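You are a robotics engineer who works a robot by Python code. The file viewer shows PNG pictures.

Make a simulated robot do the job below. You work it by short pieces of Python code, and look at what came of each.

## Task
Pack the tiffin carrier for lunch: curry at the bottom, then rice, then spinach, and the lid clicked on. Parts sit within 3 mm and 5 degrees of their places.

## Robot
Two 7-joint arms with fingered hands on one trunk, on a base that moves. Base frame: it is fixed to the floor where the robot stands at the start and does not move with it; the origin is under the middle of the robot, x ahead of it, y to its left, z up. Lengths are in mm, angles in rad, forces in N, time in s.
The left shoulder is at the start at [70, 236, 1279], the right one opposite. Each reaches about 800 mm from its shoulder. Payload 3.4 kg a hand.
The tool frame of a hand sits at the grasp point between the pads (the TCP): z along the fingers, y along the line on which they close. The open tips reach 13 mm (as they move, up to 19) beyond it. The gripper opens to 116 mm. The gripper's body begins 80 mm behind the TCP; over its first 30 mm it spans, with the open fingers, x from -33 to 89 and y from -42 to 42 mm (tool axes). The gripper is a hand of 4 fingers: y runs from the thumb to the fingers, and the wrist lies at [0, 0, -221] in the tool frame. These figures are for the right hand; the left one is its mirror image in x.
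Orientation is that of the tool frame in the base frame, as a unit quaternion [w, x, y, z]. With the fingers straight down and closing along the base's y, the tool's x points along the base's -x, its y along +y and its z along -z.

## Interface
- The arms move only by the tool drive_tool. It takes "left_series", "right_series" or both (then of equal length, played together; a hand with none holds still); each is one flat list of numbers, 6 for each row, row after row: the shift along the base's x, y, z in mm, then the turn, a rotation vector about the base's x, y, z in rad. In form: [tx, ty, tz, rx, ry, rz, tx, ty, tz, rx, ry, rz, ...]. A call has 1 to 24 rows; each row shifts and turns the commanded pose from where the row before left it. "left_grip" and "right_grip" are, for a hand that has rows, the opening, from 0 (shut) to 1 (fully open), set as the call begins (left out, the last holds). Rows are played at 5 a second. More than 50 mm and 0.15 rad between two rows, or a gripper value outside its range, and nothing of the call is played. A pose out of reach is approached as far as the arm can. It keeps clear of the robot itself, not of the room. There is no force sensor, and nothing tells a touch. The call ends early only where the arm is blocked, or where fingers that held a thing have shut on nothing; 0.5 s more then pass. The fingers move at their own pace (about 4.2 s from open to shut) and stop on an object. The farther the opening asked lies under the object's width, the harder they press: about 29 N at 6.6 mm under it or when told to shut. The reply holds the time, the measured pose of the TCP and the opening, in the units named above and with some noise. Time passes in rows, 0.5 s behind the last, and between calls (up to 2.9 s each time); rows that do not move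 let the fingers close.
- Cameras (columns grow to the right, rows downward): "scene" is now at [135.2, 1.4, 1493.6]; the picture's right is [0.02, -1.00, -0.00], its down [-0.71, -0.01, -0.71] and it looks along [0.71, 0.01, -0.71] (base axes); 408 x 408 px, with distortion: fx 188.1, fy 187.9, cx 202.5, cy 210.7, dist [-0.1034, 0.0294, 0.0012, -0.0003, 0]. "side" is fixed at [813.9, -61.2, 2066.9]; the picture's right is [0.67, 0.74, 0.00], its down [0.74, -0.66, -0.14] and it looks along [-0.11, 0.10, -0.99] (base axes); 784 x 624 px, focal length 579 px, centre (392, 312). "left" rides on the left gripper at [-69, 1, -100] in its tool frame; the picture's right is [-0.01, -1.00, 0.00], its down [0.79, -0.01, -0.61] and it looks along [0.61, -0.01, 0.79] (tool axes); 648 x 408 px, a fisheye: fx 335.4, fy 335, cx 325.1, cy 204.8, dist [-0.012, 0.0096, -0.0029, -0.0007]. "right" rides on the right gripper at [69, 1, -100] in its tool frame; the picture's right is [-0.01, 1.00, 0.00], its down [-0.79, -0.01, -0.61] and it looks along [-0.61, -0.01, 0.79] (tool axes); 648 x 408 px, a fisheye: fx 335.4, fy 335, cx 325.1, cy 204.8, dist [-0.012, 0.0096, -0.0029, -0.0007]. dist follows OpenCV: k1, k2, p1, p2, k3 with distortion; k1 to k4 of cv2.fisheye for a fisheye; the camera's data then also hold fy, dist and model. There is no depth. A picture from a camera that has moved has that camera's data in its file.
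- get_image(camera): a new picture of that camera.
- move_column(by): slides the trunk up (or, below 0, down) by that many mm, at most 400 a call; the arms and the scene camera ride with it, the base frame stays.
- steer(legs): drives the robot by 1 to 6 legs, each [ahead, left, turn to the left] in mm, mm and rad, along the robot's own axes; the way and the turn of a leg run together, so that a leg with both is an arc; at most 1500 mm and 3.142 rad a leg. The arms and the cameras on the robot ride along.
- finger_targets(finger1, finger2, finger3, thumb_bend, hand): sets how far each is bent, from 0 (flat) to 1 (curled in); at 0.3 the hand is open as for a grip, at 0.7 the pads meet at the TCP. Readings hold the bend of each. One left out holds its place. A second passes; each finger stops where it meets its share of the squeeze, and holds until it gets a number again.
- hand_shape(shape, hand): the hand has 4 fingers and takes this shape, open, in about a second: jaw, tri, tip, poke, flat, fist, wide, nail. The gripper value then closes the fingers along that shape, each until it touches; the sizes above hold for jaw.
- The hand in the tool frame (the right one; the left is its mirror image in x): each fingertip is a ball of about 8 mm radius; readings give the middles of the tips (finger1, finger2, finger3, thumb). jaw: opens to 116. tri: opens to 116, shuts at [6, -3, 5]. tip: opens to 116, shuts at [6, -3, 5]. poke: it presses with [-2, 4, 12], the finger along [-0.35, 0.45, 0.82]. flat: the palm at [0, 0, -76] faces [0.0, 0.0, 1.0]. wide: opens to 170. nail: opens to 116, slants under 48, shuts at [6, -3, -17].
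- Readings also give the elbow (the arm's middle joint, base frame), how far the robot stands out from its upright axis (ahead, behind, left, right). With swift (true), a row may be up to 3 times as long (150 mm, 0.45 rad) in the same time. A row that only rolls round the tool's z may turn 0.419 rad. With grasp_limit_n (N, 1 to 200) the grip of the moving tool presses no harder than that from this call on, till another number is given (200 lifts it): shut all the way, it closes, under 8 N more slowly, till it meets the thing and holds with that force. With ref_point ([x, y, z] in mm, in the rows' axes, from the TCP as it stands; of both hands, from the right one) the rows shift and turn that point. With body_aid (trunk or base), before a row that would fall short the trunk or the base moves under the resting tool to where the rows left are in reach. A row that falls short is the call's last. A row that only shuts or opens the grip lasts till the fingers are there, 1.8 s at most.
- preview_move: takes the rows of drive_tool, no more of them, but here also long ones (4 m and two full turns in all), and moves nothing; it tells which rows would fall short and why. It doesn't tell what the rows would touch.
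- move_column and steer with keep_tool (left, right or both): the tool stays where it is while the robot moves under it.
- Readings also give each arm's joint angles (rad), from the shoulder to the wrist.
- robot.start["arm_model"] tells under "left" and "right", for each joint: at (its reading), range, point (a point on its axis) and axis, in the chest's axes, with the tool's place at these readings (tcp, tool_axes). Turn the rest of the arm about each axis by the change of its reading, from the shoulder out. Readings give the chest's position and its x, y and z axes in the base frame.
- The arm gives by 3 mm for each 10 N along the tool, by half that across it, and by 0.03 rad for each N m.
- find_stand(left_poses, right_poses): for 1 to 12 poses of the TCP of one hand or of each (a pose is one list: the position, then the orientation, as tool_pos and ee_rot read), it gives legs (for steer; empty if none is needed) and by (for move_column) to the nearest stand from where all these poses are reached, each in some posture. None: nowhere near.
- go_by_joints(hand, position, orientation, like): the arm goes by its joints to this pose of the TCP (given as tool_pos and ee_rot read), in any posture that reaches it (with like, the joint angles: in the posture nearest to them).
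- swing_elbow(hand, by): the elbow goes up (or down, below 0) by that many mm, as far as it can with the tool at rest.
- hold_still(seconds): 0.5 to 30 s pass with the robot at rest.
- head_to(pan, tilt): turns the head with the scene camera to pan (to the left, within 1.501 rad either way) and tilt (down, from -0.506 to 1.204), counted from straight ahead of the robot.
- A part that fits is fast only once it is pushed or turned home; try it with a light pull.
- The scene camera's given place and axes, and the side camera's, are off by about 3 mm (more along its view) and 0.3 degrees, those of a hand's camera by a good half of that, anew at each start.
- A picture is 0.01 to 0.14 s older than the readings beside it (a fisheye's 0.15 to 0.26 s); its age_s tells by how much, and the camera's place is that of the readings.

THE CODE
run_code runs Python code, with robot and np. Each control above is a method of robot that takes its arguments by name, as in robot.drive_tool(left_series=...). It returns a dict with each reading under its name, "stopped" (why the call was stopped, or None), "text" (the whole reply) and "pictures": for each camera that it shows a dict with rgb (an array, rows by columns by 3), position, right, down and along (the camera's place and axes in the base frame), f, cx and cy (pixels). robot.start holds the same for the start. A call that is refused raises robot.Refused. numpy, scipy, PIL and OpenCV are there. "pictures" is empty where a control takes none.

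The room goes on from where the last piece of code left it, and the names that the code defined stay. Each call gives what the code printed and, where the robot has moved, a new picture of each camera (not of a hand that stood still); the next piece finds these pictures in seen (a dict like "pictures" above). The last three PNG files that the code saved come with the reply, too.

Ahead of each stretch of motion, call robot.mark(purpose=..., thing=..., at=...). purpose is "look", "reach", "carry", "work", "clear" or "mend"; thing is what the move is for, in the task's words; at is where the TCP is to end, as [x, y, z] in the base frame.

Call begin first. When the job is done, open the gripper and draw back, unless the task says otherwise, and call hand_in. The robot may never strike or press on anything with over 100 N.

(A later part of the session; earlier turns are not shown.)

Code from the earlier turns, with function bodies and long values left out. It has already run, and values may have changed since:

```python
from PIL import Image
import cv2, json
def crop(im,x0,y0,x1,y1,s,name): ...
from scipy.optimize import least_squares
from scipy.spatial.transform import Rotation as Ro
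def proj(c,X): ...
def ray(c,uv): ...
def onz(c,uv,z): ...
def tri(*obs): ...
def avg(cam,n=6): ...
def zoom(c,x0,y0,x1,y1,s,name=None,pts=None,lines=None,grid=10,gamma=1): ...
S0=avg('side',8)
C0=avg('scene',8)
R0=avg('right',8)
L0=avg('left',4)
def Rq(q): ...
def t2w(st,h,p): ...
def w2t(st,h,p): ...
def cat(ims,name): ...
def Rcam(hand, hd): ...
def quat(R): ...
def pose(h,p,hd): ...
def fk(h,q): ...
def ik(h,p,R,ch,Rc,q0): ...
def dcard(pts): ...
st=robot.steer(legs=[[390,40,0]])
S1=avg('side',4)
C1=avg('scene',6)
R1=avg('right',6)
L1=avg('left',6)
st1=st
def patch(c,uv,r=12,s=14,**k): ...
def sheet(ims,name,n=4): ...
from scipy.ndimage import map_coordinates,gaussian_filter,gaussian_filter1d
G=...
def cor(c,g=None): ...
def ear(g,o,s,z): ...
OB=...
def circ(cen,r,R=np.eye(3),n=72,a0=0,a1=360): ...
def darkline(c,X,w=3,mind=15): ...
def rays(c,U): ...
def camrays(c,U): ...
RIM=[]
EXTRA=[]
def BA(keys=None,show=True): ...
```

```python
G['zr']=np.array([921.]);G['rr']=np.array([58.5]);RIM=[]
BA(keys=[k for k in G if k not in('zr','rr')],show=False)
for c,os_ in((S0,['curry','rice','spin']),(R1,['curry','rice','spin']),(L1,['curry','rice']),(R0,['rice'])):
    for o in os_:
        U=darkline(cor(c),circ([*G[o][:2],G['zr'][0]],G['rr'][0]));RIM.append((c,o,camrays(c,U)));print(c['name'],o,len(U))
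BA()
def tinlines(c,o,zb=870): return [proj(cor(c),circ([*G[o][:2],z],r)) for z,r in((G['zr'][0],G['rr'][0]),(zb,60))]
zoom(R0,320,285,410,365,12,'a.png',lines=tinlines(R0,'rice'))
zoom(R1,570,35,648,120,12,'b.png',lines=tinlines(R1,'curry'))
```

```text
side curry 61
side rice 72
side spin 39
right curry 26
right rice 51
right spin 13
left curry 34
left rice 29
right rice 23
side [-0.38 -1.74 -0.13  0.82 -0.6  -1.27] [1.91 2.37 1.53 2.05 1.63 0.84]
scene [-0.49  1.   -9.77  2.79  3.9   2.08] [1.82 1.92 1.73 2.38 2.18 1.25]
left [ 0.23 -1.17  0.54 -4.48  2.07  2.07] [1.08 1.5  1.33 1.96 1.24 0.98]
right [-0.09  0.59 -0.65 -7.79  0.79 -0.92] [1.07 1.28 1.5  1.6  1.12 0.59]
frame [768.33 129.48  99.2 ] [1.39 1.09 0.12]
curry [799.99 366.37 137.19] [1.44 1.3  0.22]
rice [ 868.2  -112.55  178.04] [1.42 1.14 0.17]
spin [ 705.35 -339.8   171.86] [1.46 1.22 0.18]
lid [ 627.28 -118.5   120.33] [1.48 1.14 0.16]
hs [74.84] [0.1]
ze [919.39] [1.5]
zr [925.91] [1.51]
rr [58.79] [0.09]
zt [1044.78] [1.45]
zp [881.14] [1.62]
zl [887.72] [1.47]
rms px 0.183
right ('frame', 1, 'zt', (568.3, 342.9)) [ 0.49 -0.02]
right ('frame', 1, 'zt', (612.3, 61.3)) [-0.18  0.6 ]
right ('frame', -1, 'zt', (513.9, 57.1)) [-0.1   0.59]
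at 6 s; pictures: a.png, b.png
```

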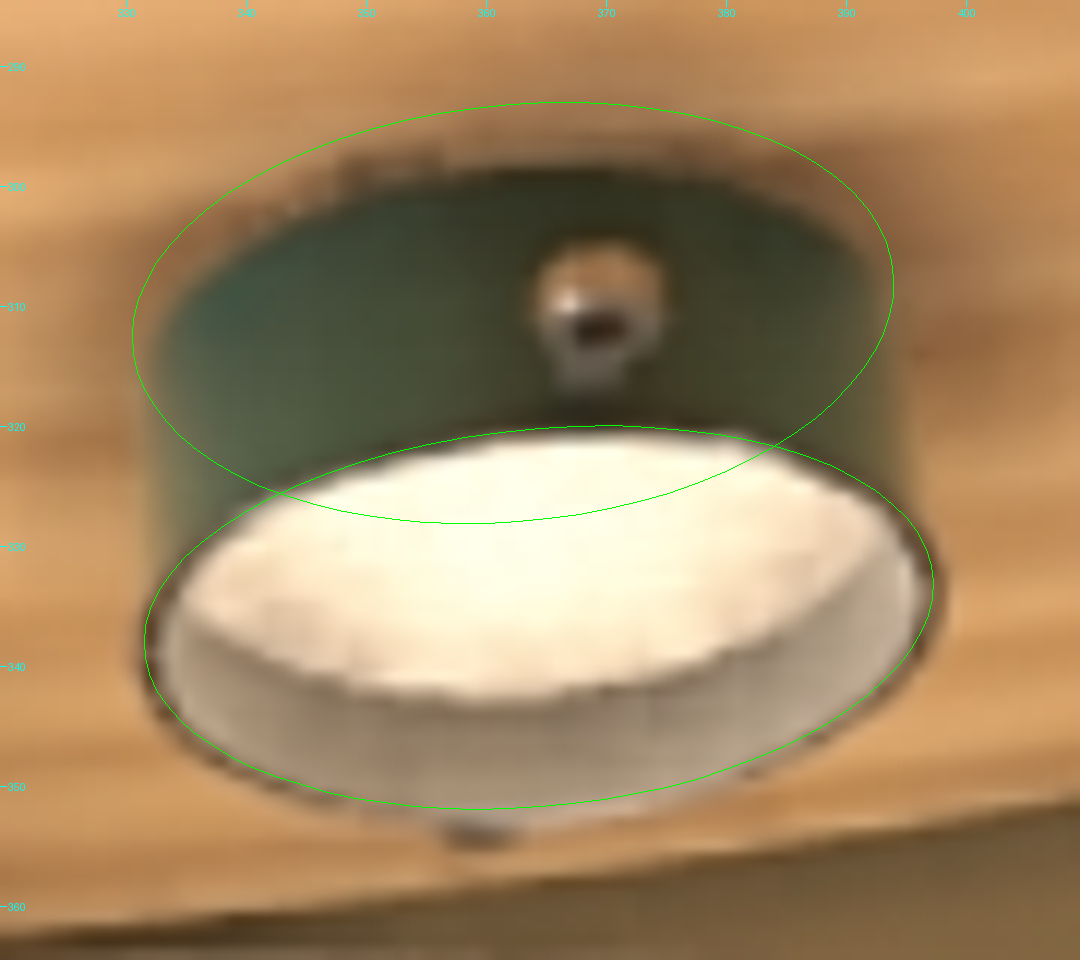

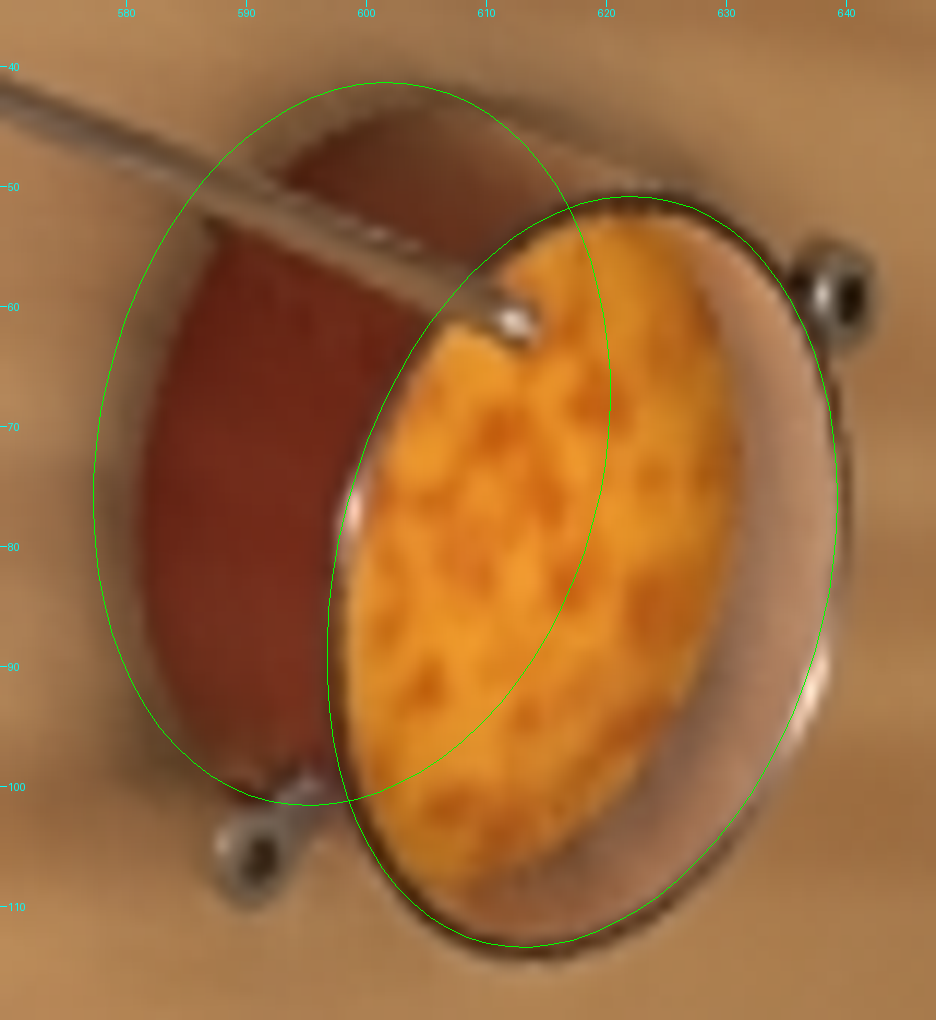

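```python
SAMP={'left':[],'right':[]}
def addsamp(h,c,s):
    R=Rq(s[h+'_ee_rot']);SAMP[h].append((w2t(s,h,c['position'])[0],R.T@np.c_[c['right'],c['down'],c['along']]))
for h,c,s in(('left',L0,robot.start),('left',L1,st1),('right',R0,robot.start),('right',R1,st1)): addsamp(h,c,s)
PC={'left':np.array([-69,1,-100.]),'right':np.array([69,1,-100.])}
def hp(c):
    h=c['name'];A=Ro.from_matrix([s[1] for s in SAMP[h]]).mean().as_matrix()
    R=Ro.from_matrix(np.c_[c['right'],c['down'],c['along']]@A.T).as_matrix();return c['position']-R@PC[h],R
def look(cam,n=4):
    c=avg(cam,n);c['name']=cam;return c
def desc(h,p,R):
    x=R[:,0]*(1 if h=='right' else -1);return f"{p.round(2)} hd {np.degrees(np.arctan2(x[1],x[0])):.2f} zaxis {R[:,2].round(4)}"
CUR={'left':hp(L1),'right':hp(R1)}
def bez(P,t):
    P=[np.array(p,float) for p in P]
    while len(P)>1: P=[a+(b-a)*t for a,b in zip(P[:-1],P[1:])]
    return P[0]
def plan(h,pts,R,n,rot=(0,1),rv=None,ease=.6):
    p0,R0_=CUR[h];P=[p0]+list(pts)
    tt=np.linspace(0,1,400);B=np.array([bez(P,t) for t in tt]);L=np.r_[0,np.cumsum(np.linalg.norm(np.diff(B,axis=0),axis=1)+1e-9)]
    u=np.linspace(0,1,n+1);s=(1-ease)*u+ease*(.5-.5*np.cos(np.pi*u))
    X=np.array([np.interp(s*L[-1],L,B[:,i]) for i in range(3)]).T
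    w=Ro.from_matrix(R@R0_.T).as_rotvec() if rv is None else rv
    v=np.clip((u-rot[0])/(rot[1]-rot[0]),0,1);a=.6*v+.4*(.5-.5*np.cos(np.pi*v))
    rows=np.c_[np.diff(X,axis=0),np.diff(a)[:,None]*w]
    return rows,X
LOG=[]
def drive(h,rows,grip=None,n=4,**k):
    global st
    kw={h+'_series':[float(v) for v in np.ravel(rows)]}
    if grip is not None: kw[h+'_grip']=float(grip)
    st=robot.drive_tool(**kw,**k)
    return after(h,n)
def after(h,n=4):
    c=look(h,n);addsamp(h,c,st);CUR[h]=hp(c);c['st']={a:b for a,b in st.items() if a not in('pictures','text')};LOG.append(c)
    print('t',st['clock'],'stop',st['stopped'],'read',st[h+'_tool_pos'],'cam',desc(h,*CUR[h]),'w',st[h+'_width'],'elb',st[h+'_elbow'],'q',st[h+'_joint angles'])
    return c
def prev(h,rows): print(robot.preview_move(**{h+'_series':[float(v) for v in np.ravel(rows)]})['text'])
print(desc('left',*CUR['left']))
rows,X=plan('left',[[800,366,1230],[800,366,1010]],Rcam('left',99.2),15)
print(np.linalg.norm(rows[:,:3],axis=1).max(),np.linalg.norm(rows[:,3:],axis=1).max());prev('left',rows)
robot.mark(purpose='reach',thing='curry tin',at=[800,366,1010])
r=robot.hand_shape(shape='wide',hand='left')
L2=drive('left',rows);print(st['text'])
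```

```text
[ 766.64  203.29 1324.95] hd 0.34 zaxis [-7.e-04 -1.e-03 -1.e+00]
33.5009229428675 0.14115958702418485
every row is in reach
left fingertips at the last pose, as now bent (base frame): [[734.0, 374.0, 1002.0], [740.0, 336.0, 1002.0], [870.0, 357.0, 1002.0], [864.0, 395.0, 1002.0]]
t 10.5 stop None read [803.0, 367.0, 1007.1] cam [ 802.81  365.87 1008.38] hd 99.26 zaxis [-1.8e-03  1.0e-04 -1.0e+00] w 168.1 elb [570.9, 523.8, 1365.3] q [1.23, 1.203, -1.74, 1.85, -1.843, 1.143, 0.874]
clock: 10.5
left_tool_pos: [803.0, 367.0, 1007.1]
left_ee_rot: [0.001, 0.762, -0.648, -0.001]
left_width: 168.1
left_shape: wide
left_bend: [0.0, 0.0, 0.0, 0.03]
left_fingertips: [[-19.2, 92.3, -12.3], [19.3, 94.3, -13.7], [18.8, -93.2, -12.7], [-19.2, -93.9, -13.1]]
left_joint angles: [1.23, 1.203, -1.74, 1.85, -1.843, 1.143, 0.874]
left_elbow: [570.9, 523.8, 1365.3]
right_tool_pos: [798.4, -136.5, 1253.3]
right_ee_rot: [-0.001, -0.003, 1.0, 0.0]
right_width: 115.9
right_shape: jaw
right_bend: [0.3, 0.3, 0.3, 0.3]
right_fingertips: [[19.4, 66.5, 4.5], [-19.2, 66.8, 4.8], [-19.6, -65.2, 5.3], [19.0, -66.0, 5.0]]
right_joint angles: [1.187, 0.822, -0.918, 2.075, -1.634, 2.009, 2.724]
right_elbow: [655.6, -378.3, 1347.6]
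left joints allow a turn about the tool's z of: [3.84, -2.094]
trunk travel left (down, up): [-916.0, 24.0]
robot x, y, heading: [391.1, 39.8, 0.004]
stands out: [520.0, 263.0, 548.0, 493.0]
chest position: [394.9, 42.2, 1408.4]
chest axes: [[1.0, 0.0051, -0.0025], [-0.0051, 1.0, -0.0005], [0.0025, 0.0005, 1.0]]
head pan, tilt: [0.017, 0.785]
at 10 s; pictures: scene, left, side
```

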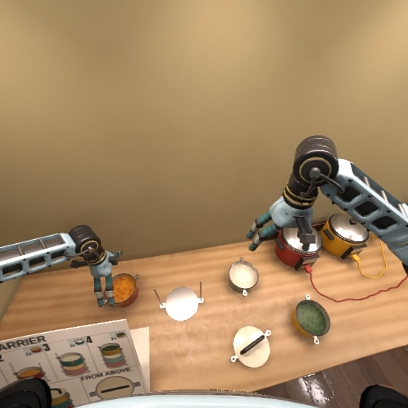

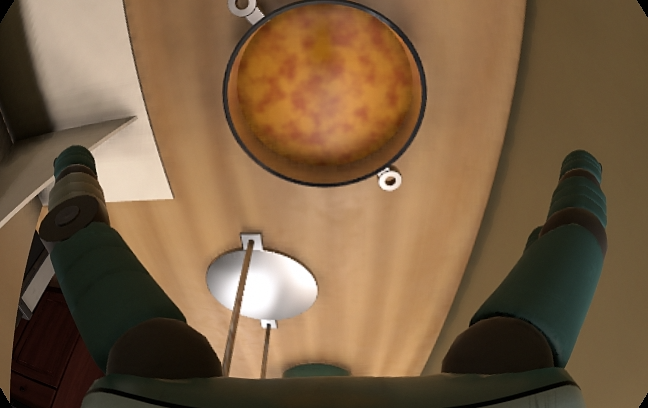

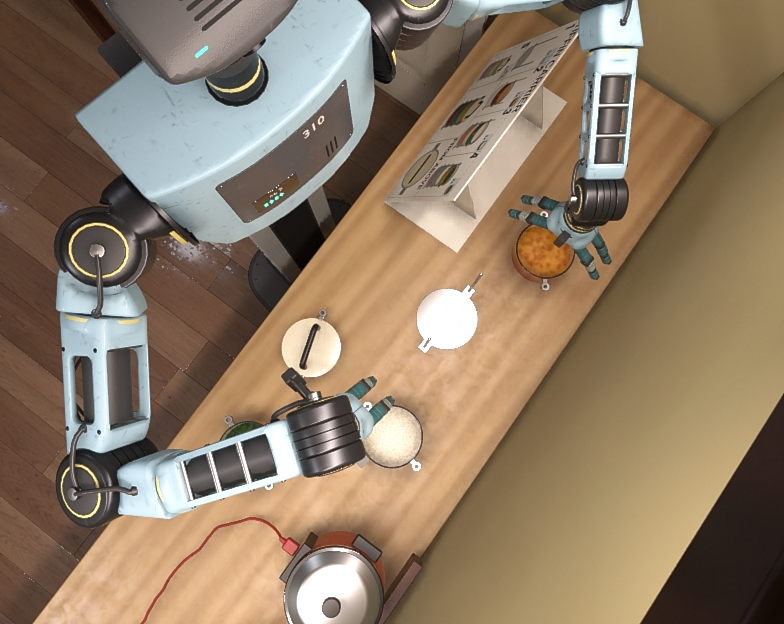

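```python
C2=look('scene',6);R2=look('right',6);addsamp('right',R2,st);CUR['right']=hp(R2);S2=look('side')
print(R1['position'],R2['position'],R1['along'],R2['along'],C1['position'],C2['position'])
def shift(a,b,x0,y0,x1,y1):
    f=lambda c:c['rgb'][y0:y1,x0:x1].mean(2).astype(np.float32)
    W=np.eye(2,3,dtype=np.float32);cc,W=cv2.findTransformECC(f(a),f(b),W,cv2.MOTION_TRANSLATION,(3,100,1e-6),None,3);return W[:,2].round(2),round(cc,3)
X=[*G['rice'][:2],922]
print(shift(R1,R2,290,25,400,145),proj(R2,X)-proj(R1,X))
print(shift(C1,C2,220,250,340,375),proj(C2,X)-proj(C1,X))
sheet([patch(L2,(245,15),24,12),patch(L2,(388,178),24,12),patch(L2,(251,245),24,12),patch(L2,(268,325),24,12)],'a.png',2)
zoom(L2,205,0,445,200,6,'b.png',lines=tinlines(L2,'curry')[:1],pts=proj(cor(L2),[ear(G,'curry',s,'ze') for s in(1,-1)]),grid=20)
zoom(L2,195,225,335,385,7,'c.png',lines=[proj(cor(L2),[ear(G,'frame',s,z) for z in np.linspace(G['zp'][0],1044,20)]) for s in(1,-1)])
```

```text
[ 726.4 -136.6 1356.4] [ 729.5 -136.2 1353.5] [ 0.6072 -0.0017 -0.7945] [ 0.6055 -0.0009 -0.7958] [ 524.5   42.9 1623.4] [ 527.1   44.2 1622.9]
(array([-0.15,  0.49], dtype=float32), 0.979) [[-0.34875655 -0.81313027]]
(array([0.33, 0.27], dtype=float32), 0.983) [[0.25974173 0.23431629]]
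at 10 s; pictures: a.png, b.png, c.png
```

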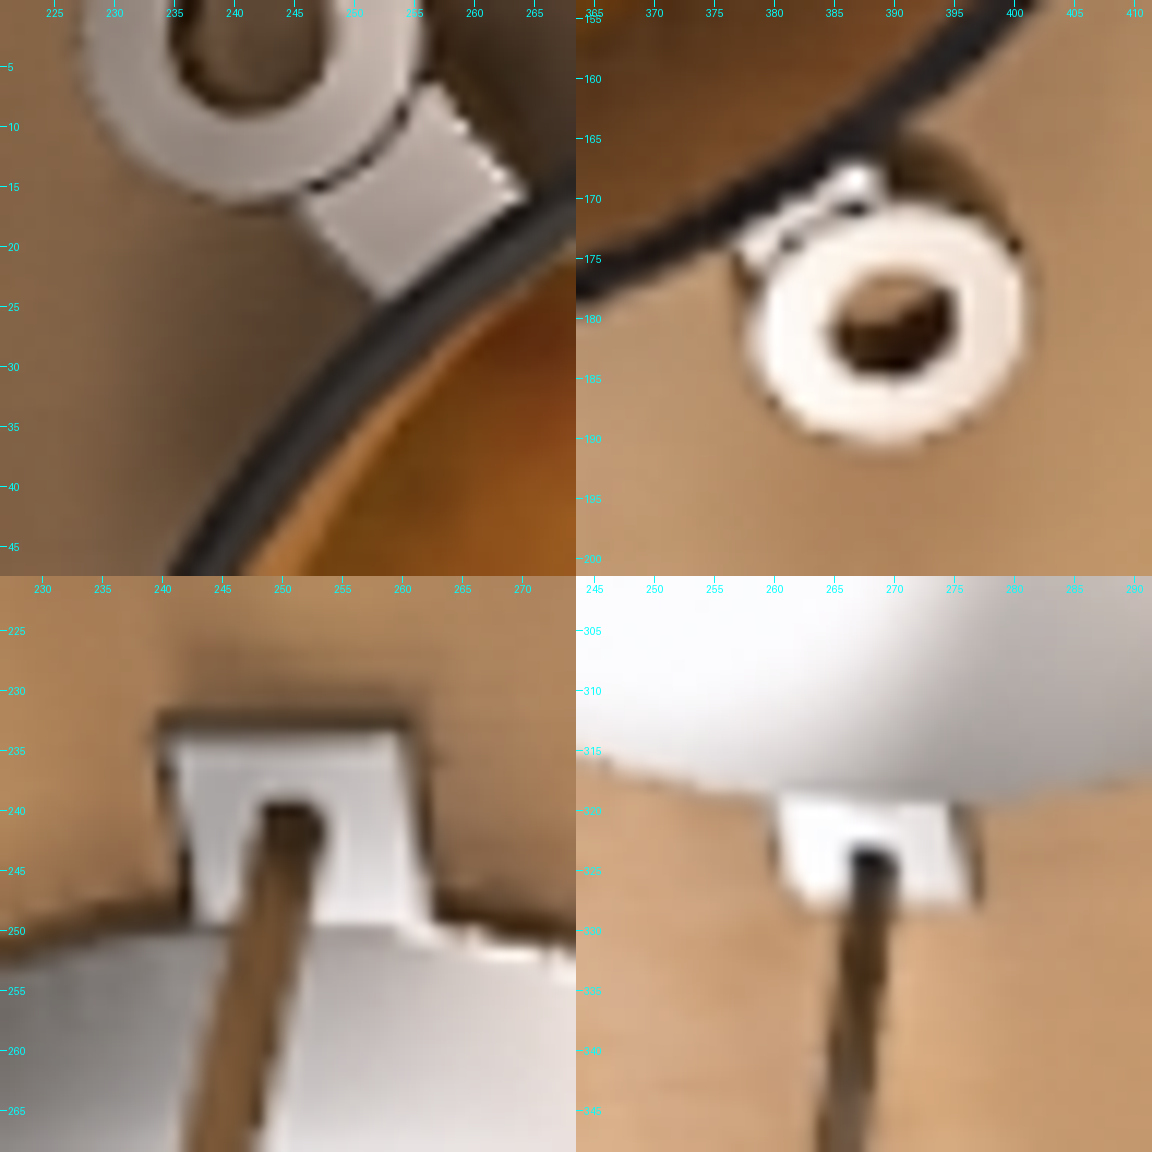

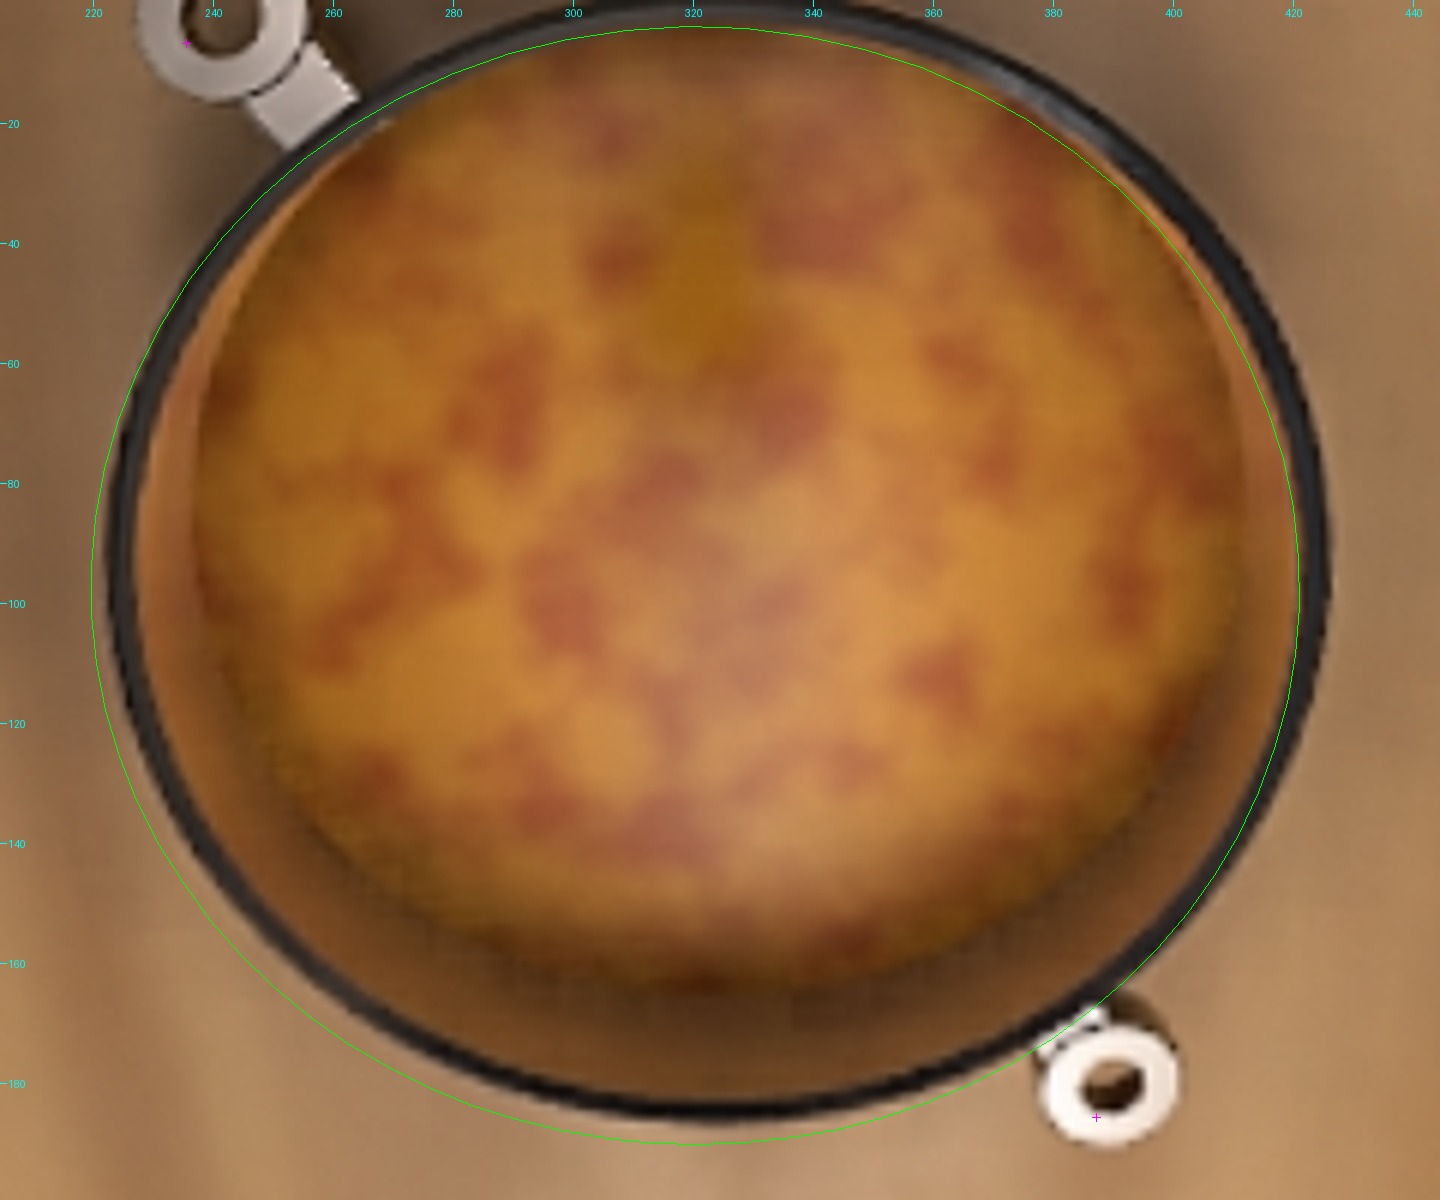

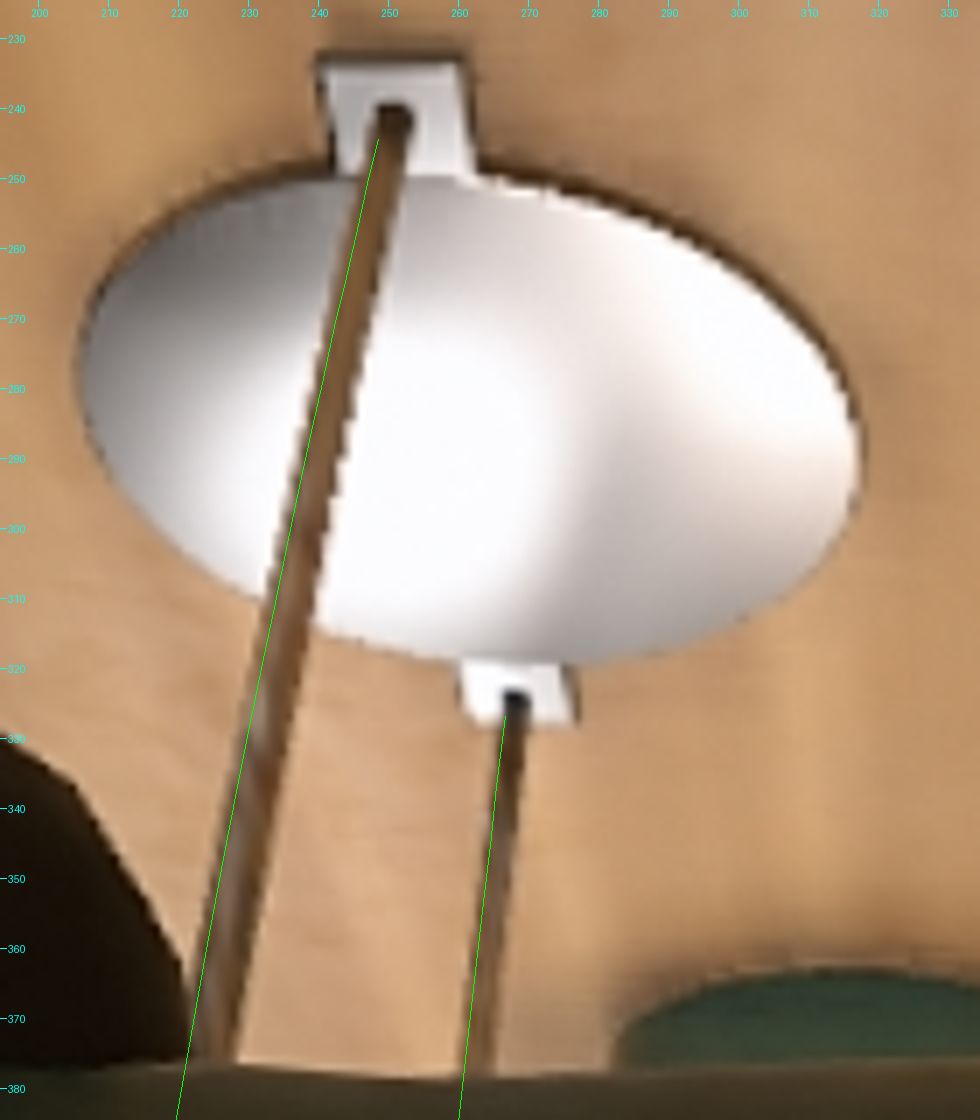

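```python
st=robot.hold_still(seconds=0.8);L3=after('left',6)
C3=look('scene',6);R3=look('right',6);addsamp('right',R3,st);CUR['right']=hp(R3)
print(R2['position'],R3['position'],C2['position'],C3['position'])
X=[*G['curry'][:2],922]
print(shift(L2,L3,205,0,445,200),proj(L3,X)-proj(L2,X))
def track(a,b,uv,r=9):
    u,v=int(round(uv[0])),int(round(uv[1]));H,W=a['rgb'].shape[:2]
    d,cc=shift(a,b,max(u-r,0),max(v-r,0),min(u+r,W),min(v+r,H));return tuple(np.array(uv)+d)
new=[]
for c,o,s,z,uv in OB:
    if c is R1: new.append((R3,o,s,z,track(R1,R3,uv)))
    elif c is C1: new.append((C3,o,s,z,track(C1,C3,uv,7)))
    else: new.append((c,o,s,z,uv))
OB=new
for o,s,z,uv in[('curry',1,'ze',(241.3,2.2)),('curry',-1,'ze',(389.7,180.4)),('frame',1,'zp',(250.7,241.3)),('frame',-1,'zp',(268.3,324.3))]: OB.append((L3,o,s,z,track(L2,L3,uv,16)))
L1['key']='pL1';G['pL1']=np.zeros(6);EXTRA=[lambda g,C:g['pL1']/3]
def cor(c,g=None):
    g=g or G;e=g[c['name']]+(g[c['key']] if 'key' in c else 0);A=np.c_[c['right'],c['down'],c['along']];B=A@Ro.from_rotvec(e[3:]/1000).as_matrix()
    d=dict(c);d['position']=c['position']+A@e[:3];d['right'],d['down'],d['along']=B.T;return d
RIM=[x for x in RIM if x[0] is not R1]
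BA(show=False)
def darkband(c,X,w=6,mind=15):
    # middle between the two strongest edges of a dark band
    g=c['rgb'][...,0].astype(float);U=proj(c,X);T=np.gradient(U,axis=0);N=np.c_[T[:,1],-T[:,0]];N/=np.linalg.norm(N,axis=1)[:,None];out=[];W=[]
    s=np.linspace(-w,w,int(w*20)+1)
    for u,n in zip(U[:-1],N[:-1]):
        q=u+s[:,None]*n
        if q.min()<0 or q[:,0].max()>g.shape[1]-1 or q[:,1].max()>g.shape[0]-1:continue
        p=gaussian_filter1d(map_coordinates(g,[q[:,1],q[:,0]],order=1),6,order=1)*10;i=p.argmin();j=p.argmax()
        if i<j and -p[i]>mind and p[j]>mind: out.append((q[i]+q[j])/2);W.append(s[j]-s[i])
    return np.array(out)
U=darkband(cor(L3),circ([*G['curry'][:2],G['zr'][0]],G['rr'][0]));RIM.append((L3,'curry',camrays(L3,U)));print(len(U))
for o in['curry','rice','spin']:
    V=darkline(cor(R3),circ([*G[o][:2],G['zr'][0]],G['rr'][0]));RIM.append((R3,o,camrays(R3,V)))
BA()
zoom(L3,205,0,445,200,5,'b.png',lines=tinlines(L3,'curry')[:1]+[proj(cor(L3),circ(ear(G,'curry',s,'ze'),r)) for s in(1,-1) for r in(3.8,7.8)],pts=U,grid=20)
zoom(R0,320,285,410,365,12,'a.png',lines=tinlines(R0,'rice',G['zr'][0]-50))
```

```text
t 11.3 stop None read [803.1, 367.3, 1007.4] cam [ 802.96  366.15 1008.67] hd 99.21 zaxis [-0.0027 -0.     -1.    ] w 168.1 elb [570.9, 523.8, 1365.3] q [1.232, 1.203, -1.738, 1.848, -1.841, 1.145, 0.873]
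[ 729.5 -136.2 1353.5] [ 729.5 -136.2 1353.5] [ 527.1   44.2 1622.9] [ 527.1   44.2 1622.9]
(array([0.19, 0.51], dtype=float32), 0.994) [[-0.22633478  0.26068532]]
Traceback (most recent call last):
  File "code15", line 13, in <module>
    elif c is C1: new.append((C3,o,s,z,track(C1,C3,uv,7)))
                                       ~~~~~^^^^^^^^^^^^
  File "code15", line 9, in track
    d,cc=shift(a,b,max(u-r,0),max(v-r,0),min(u+r,W),min(v+r,H));return tuple(np.array(uv)+d)
         ~~~~~^^^^^^^^^^^^^^^^^^^^^^^^^^^^^^^^^^^^^^^^^^^^^^^^^
  File "code14", line 6, in shift
    W=np.eye(2,3,dtype=np.float32);cc,W=cv2.findTransformECC(f(a),f(b),W,cv2.MOTION_TRANSLATION,(3,100,1e-6),None,3);return W[:,2].round(2),round(cc,3)
                                        ~~~~~~~~~~~~~~~~~~~~^^^^^^^^^^^^^^^^^^^^^^^^^^^^^^^^^^^^^^^^^^^^^^^^^^^^^^^^
cv2.error: OpenCV(4.12.0) /io/opencv/modules/video/src/ecc.cpp:574: error: (-7:Iterations do not converge) NaN encountered. in function 'findTransformECC'
at 11 s; pictures: scene, side
```

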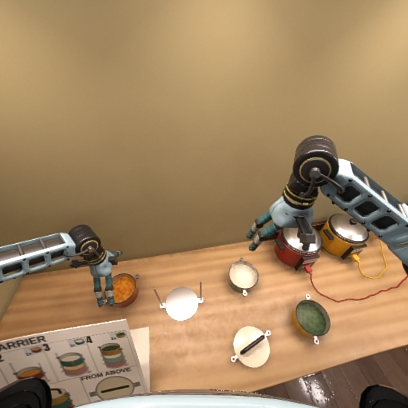

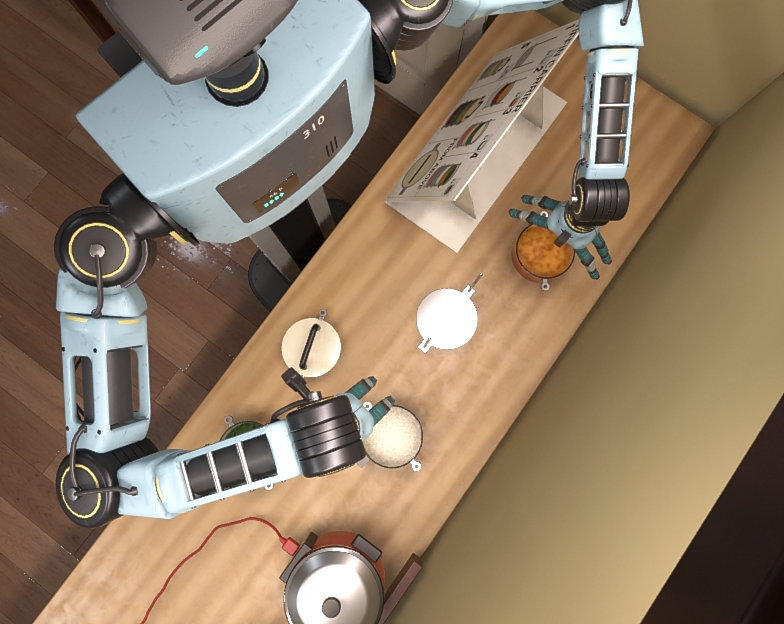

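```python
def track(a,b,uv,r=9,d0=(0,0)):
    u,v=int(round(uv[0])),int(round(uv[1]));A=gaussian_filter(a['rgb'].mean(2),.8);B=gaussian_filter(b['rgb'].mean(2),.8);H,W=A.shape
    yy,xx=np.mgrid[max(v-r,1):min(v+r+1,H-1),max(u-r,1):min(u+r+1,W-1)]
    o=least_squares(lambda d:(map_coordinates(B,[yy+d[1],xx+d[0]],order=3,mode='nearest')-A[yy,xx]+d[2]).ravel(),[d0[0]+.01,d0[1]+.01,1.])
    return tuple((np.array(uv)+o.x[:2]).round(2))
new=[]
for c,o,s,z,uv in OB:
    if c is R1: new.append((R3,o,s,z,track(R1,R3,uv,5)))
    elif c is C1: new.append((C3,o,s,z,tuple(np.array(uv)+[.33,.27])))
    else: new.append((c,o,s,z,uv))
OB=new
for o,s,z,uv in[('curry',1,'ze',(241.3,2.2)),('curry',-1,'ze',(389.7,180.4)),('frame',1,'zp',(250.7,241.3)),('frame',-1,'zp',(268.3,324.3))]: OB.append((L3,o,s,z,track(L2,L3,uv,14)));print(OB[-1][1:])
L1['key']='pL1';G['pL1']=np.zeros(6);EXTRA=[lambda g,C:g['pL1']/3]
def cor(c,g=None):
    g=g or G;e=g[c['name']]+(g[c['key']] if 'key' in c else 0);A=np.c_[c['right'],c['down'],c['along']];B=A@Ro.from_rotvec(e[3:]/1000).as_matrix()
    d=dict(c);d['position']=c['position']+A@e[:3];d['right'],d['down'],d['along']=B.T;return d
RIM=[x for x in RIM if x[0] is not R1]
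BA(show=False)
def darkband(c,X,w=6,mind=15):
    g=c['rgb'][...,0].astype(float);U=proj(c,X);T=np.gradient(U,axis=0);N=np.c_[T[:,1],-T[:,0]];N/=np.linalg.norm(N,axis=1)[:,None];out=[];W=[]
    s=np.linspace(-w,w,int(w*20)+1)
    for u,n in zip(U[:-1],N[:-1]):
        q=u+s[:,None]*n
        if q.min()<0 or q[:,0].max()>g.shape[1]-1 or q[:,1].max()>g.shape[0]-1:continue
        p=gaussian_filter1d(map_coordinates(g,[q[:,1],q[:,0]],order=1),6,order=1)*10;i=p.argmin();j=p.argmax()
        if i<j and -p[i]>mind and p[j]>mind: out.append((q[i]+q[j])/2);W.append(s[j]-s[i])
    return np.array(out)
U=darkband(cor(L3),circ([*G['curry'][:2],G['zr'][0]],G['rr'][0]));RIM.append((L3,'curry',camrays(L3,U)));print(len(U))
for o in['curry','rice','spin']:
    V=darkline(cor(R3),circ([*G[o][:2],G['zr'][0]],G['rr'][0]));RIM.append((R3,o,camrays(R3,V)))
BA()
zoom(L3,205,0,445,200,5,'b.png',lines=tinlines(L3,'curry')[:1]+[proj(cor(L3),circ(ear(G,'curry',s,'ze'),r)) for s in(1,-1) for r in(3.8,7.8)],pts=U,grid=20)
zoom(R0,320,285,410,365,12,'a.png',lines=tinlines(R0,'rice',G['zr'][0]-50))
print({h:np.mean([s[0] for s in SAMP[h]],0) for h in SAMP})
```

```text
('curry', 1, 'ze', (np.float64(241.62), np.float64(3.18)))
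('curry', -1, 'ze', (np.float64(389.86), np.float64(180.77)))
('frame', 1, 'zp', (np.float64(251.22), np.float64(241.4)))
('frame', -1, 'zp', (np.float64(268.85), np.float64(324.22)))
63
side [ 0.82 -0.35  1.46  0.8  -0.75 -1.82] [1.94 2.09 1.63 1.78 1.56 0.78]
scene [ 0.17  0.68 -7.33  0.51  2.51  2.96] [1.77 1.89 1.6  2.25 1.99 1.16]
left [-0.87 -0.44  1.31 -3.66  2.71  0.38] [1.19 1.19 1.44 2.23 1.92 1.74]
right [ 0.76  1.41 -0.21 -2.38 -1.74 -1.86] [1.1  1.33 1.36 1.07 0.94 0.53]
frame [769.94 129.67  99.33] [1.2  1.08 0.09]
curry [801.34 367.3  137.15] [1.2  1.14 0.11]
rice [ 869.94 -112.47  178.01] [1.22 1.11 0.18]
spin [ 706.93 -340.53  172.06] [1.26 1.19 0.16]
lid [ 628.46 -118.42  120.32] [1.25 1.11 0.16]
hs [74.99] [0.09]
ze [914.94] [1.45]
zr [921.83] [1.45]
rr [58.92] [0.08]
zt [1040.86] [1.45]
zp [877.27] [1.58]
zl [883.85] [1.46]
pL1 [ 0.9  -4.51  0.38 -2.32 -0.85  0.96] [1.68 1.68 1.2  2.5  1.91 1.64]
rms px 0.184
right ('spin', 1, 'ze', (212.7, 240)) [ 0.13 -0.73]
right ('curry', 1, 'ze', (np.float64(639.39), np.float64(59.44))) [0.74 0.22]
right ('curry', -1, 'ze', (np.float64(590.41), np.float64(106.13))) [0.48 0.09]
{'left': array([ -68.41936057,    1.73326943, -101.64986522]), 'right': array([  68.92230953,    1.08677048, -100.46994687])}
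at 11 s; pictures: b.png, a.png
```

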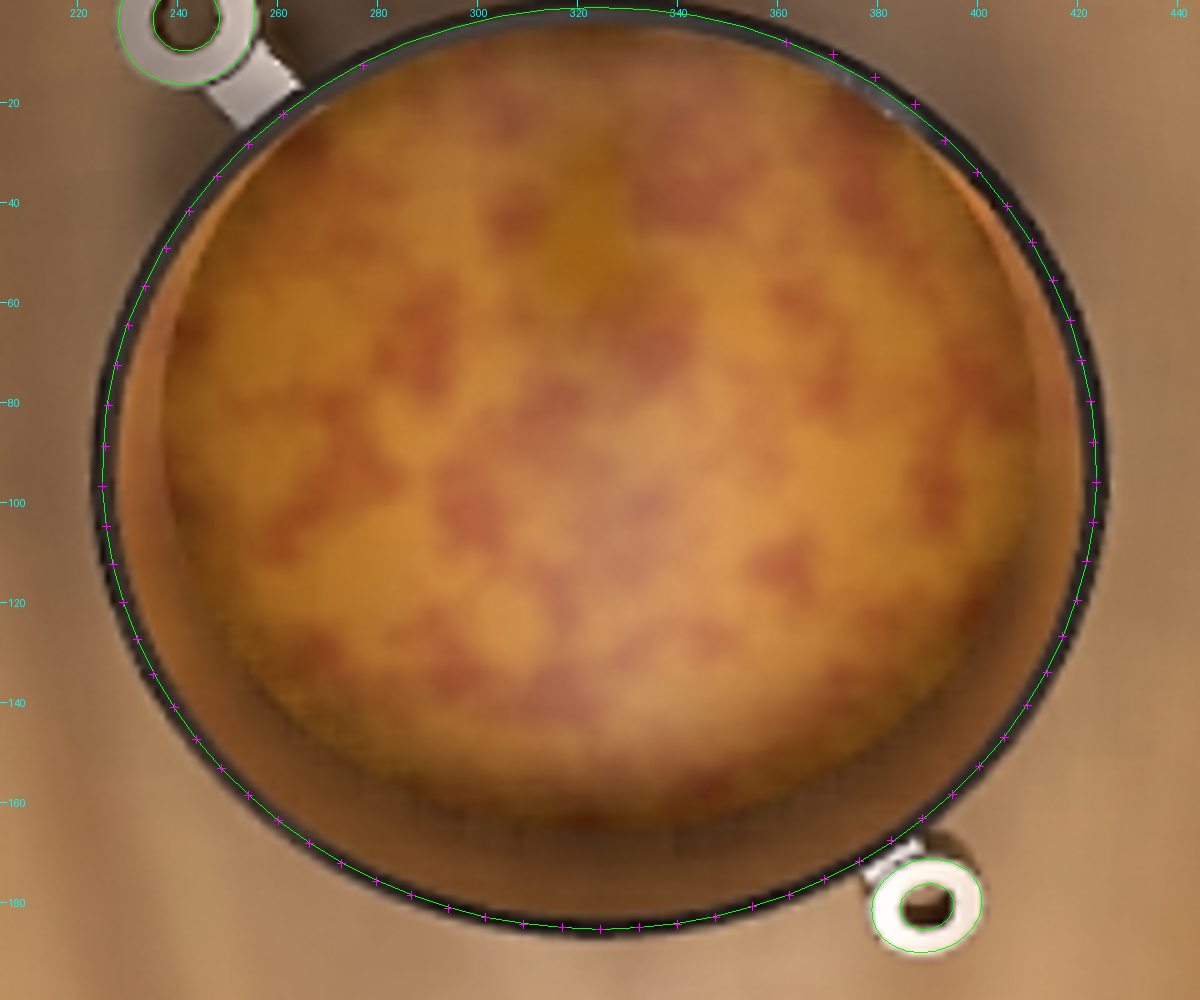

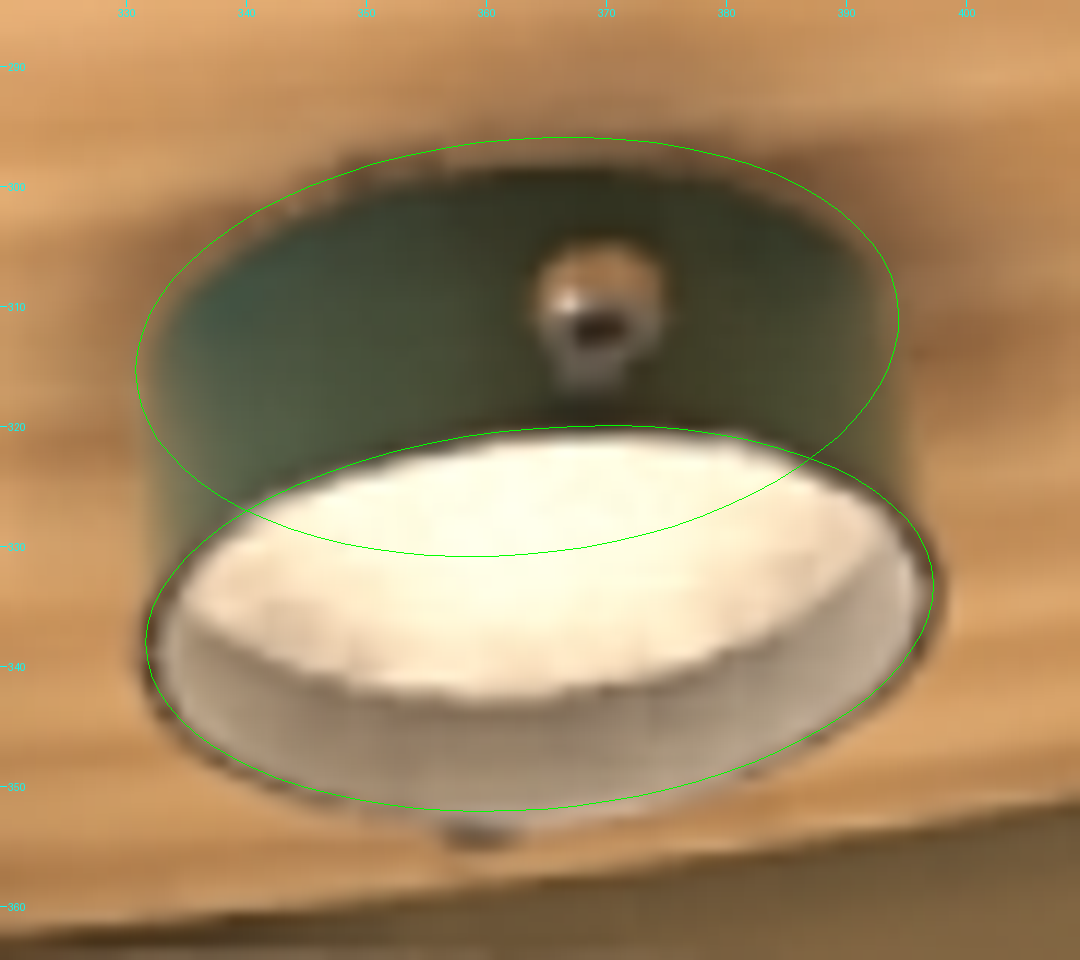

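```python
tgt=[*G['curry'][:2],910]
robot.mark(purpose='reach',thing='curry tin',at=[float(v) for v in tgt])
rows,X=plan('left',[tgt],Rcam('left',G['curry'][2]-38),6)
c=drive('left',rows,grip=0.85);print(st['left_fingertips'],st['left_bend'])
zoom(c,0,0,648,408,2,'a.png',grid=50,lines=tinlines(c,'curry')[:1])
if st['stopped'] is None and np.linalg.norm(CUR['left'][0]-tgt)<3:
    L4=drive('left',np.zeros((1,6)),grip=0.0,grasp_limit_n=22);print(st['text'])
```

```text
t 13.6 stop None read [800.9, 368.0, 908.6] cam [800.23 367.26 909.64] hd 99.18 zaxis [-1.6e-03 -9.0e-04 -1.0e+00] w 142.1 elb [602.0, 497.9, 1323.4] q [1.077, 1.025, -1.827, 1.587, -1.899, 0.913, 0.866]
[[-18.2, 80.5, -3.8], [18.7, 80.3, -4.7], [19.2, -80.3, -3.6], [-19.3, -80.9, -4.4]] [0.15, 0.15, 0.15, 0.31]
t 15.7 stop None read [801.1, 365.2, 913.1] cam [800.72 366.72 913.52] hd 99.13 zaxis [ 8.0e-04 -3.1e-03 -1.0e+00] w 110.5 elb [602.1, 498.0, 1324.1] q [1.082, 1.031, -1.826, 1.595, -1.899, 0.915, 0.864]
clock: 15.7
left_tool_pos: [801.1, 365.2, 913.1]
left_ee_rot: [0.001, 0.761, -0.648, 0.001]
left_width: 110.5
left_shape: wide
left_bend: [0.31, 0.31, 0.31, 0.32]
left_fingertips: [[-19.0, 65.4, 4.3], [18.8, 65.2, 3.6], [18.9, -63.0, 3.9], [-19.1, -63.7, 4.0]]
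left_joint angles: [1.082, 1.031, -1.826, 1.595, -1.899, 0.915, 0.864]
left_elbow: [602.1, 498.0, 1324.1]
right_tool_pos: [798.2, -138.0, 1253.1]
right_ee_rot: [-0.001, -0.003, 1.0, 0.001]
right_width: 115.9
right_shape: jaw
right_bend: [0.3, 0.3, 0.3, 0.3]
right_fingertips: [[19.4, 66.5, 4.5], [-19.2, 66.8, 4.8], [-19.6, -65.2, 5.3], [19.0, -66.0, 5.0]]
right_joint angles: [1.185, 0.822, -0.92, 2.075, -1.635, 2.007, 2.723]
right_elbow: [655.6, -378.3, 1347.6]
left joints allow a turn about the tool's z of: [3.84, -2.094]
trunk travel left (down, up): [-916.0, 24.0]
robot x, y, heading: [391.1, 39.8, 0.004]
stands out: [488.0, 263.0, 524.0, 494.0]
chest position: [393.2, 40.1, 1409.2]
chest axes: [[1.0, 0.0051, -0.0018], [-0.0051, 1.0, 0.0003], [0.0018, -0.0003, 1.0]]
head pan, tilt: [0.017, 0.785]
at 16 s; pictures: scene, left, side, a.png
```

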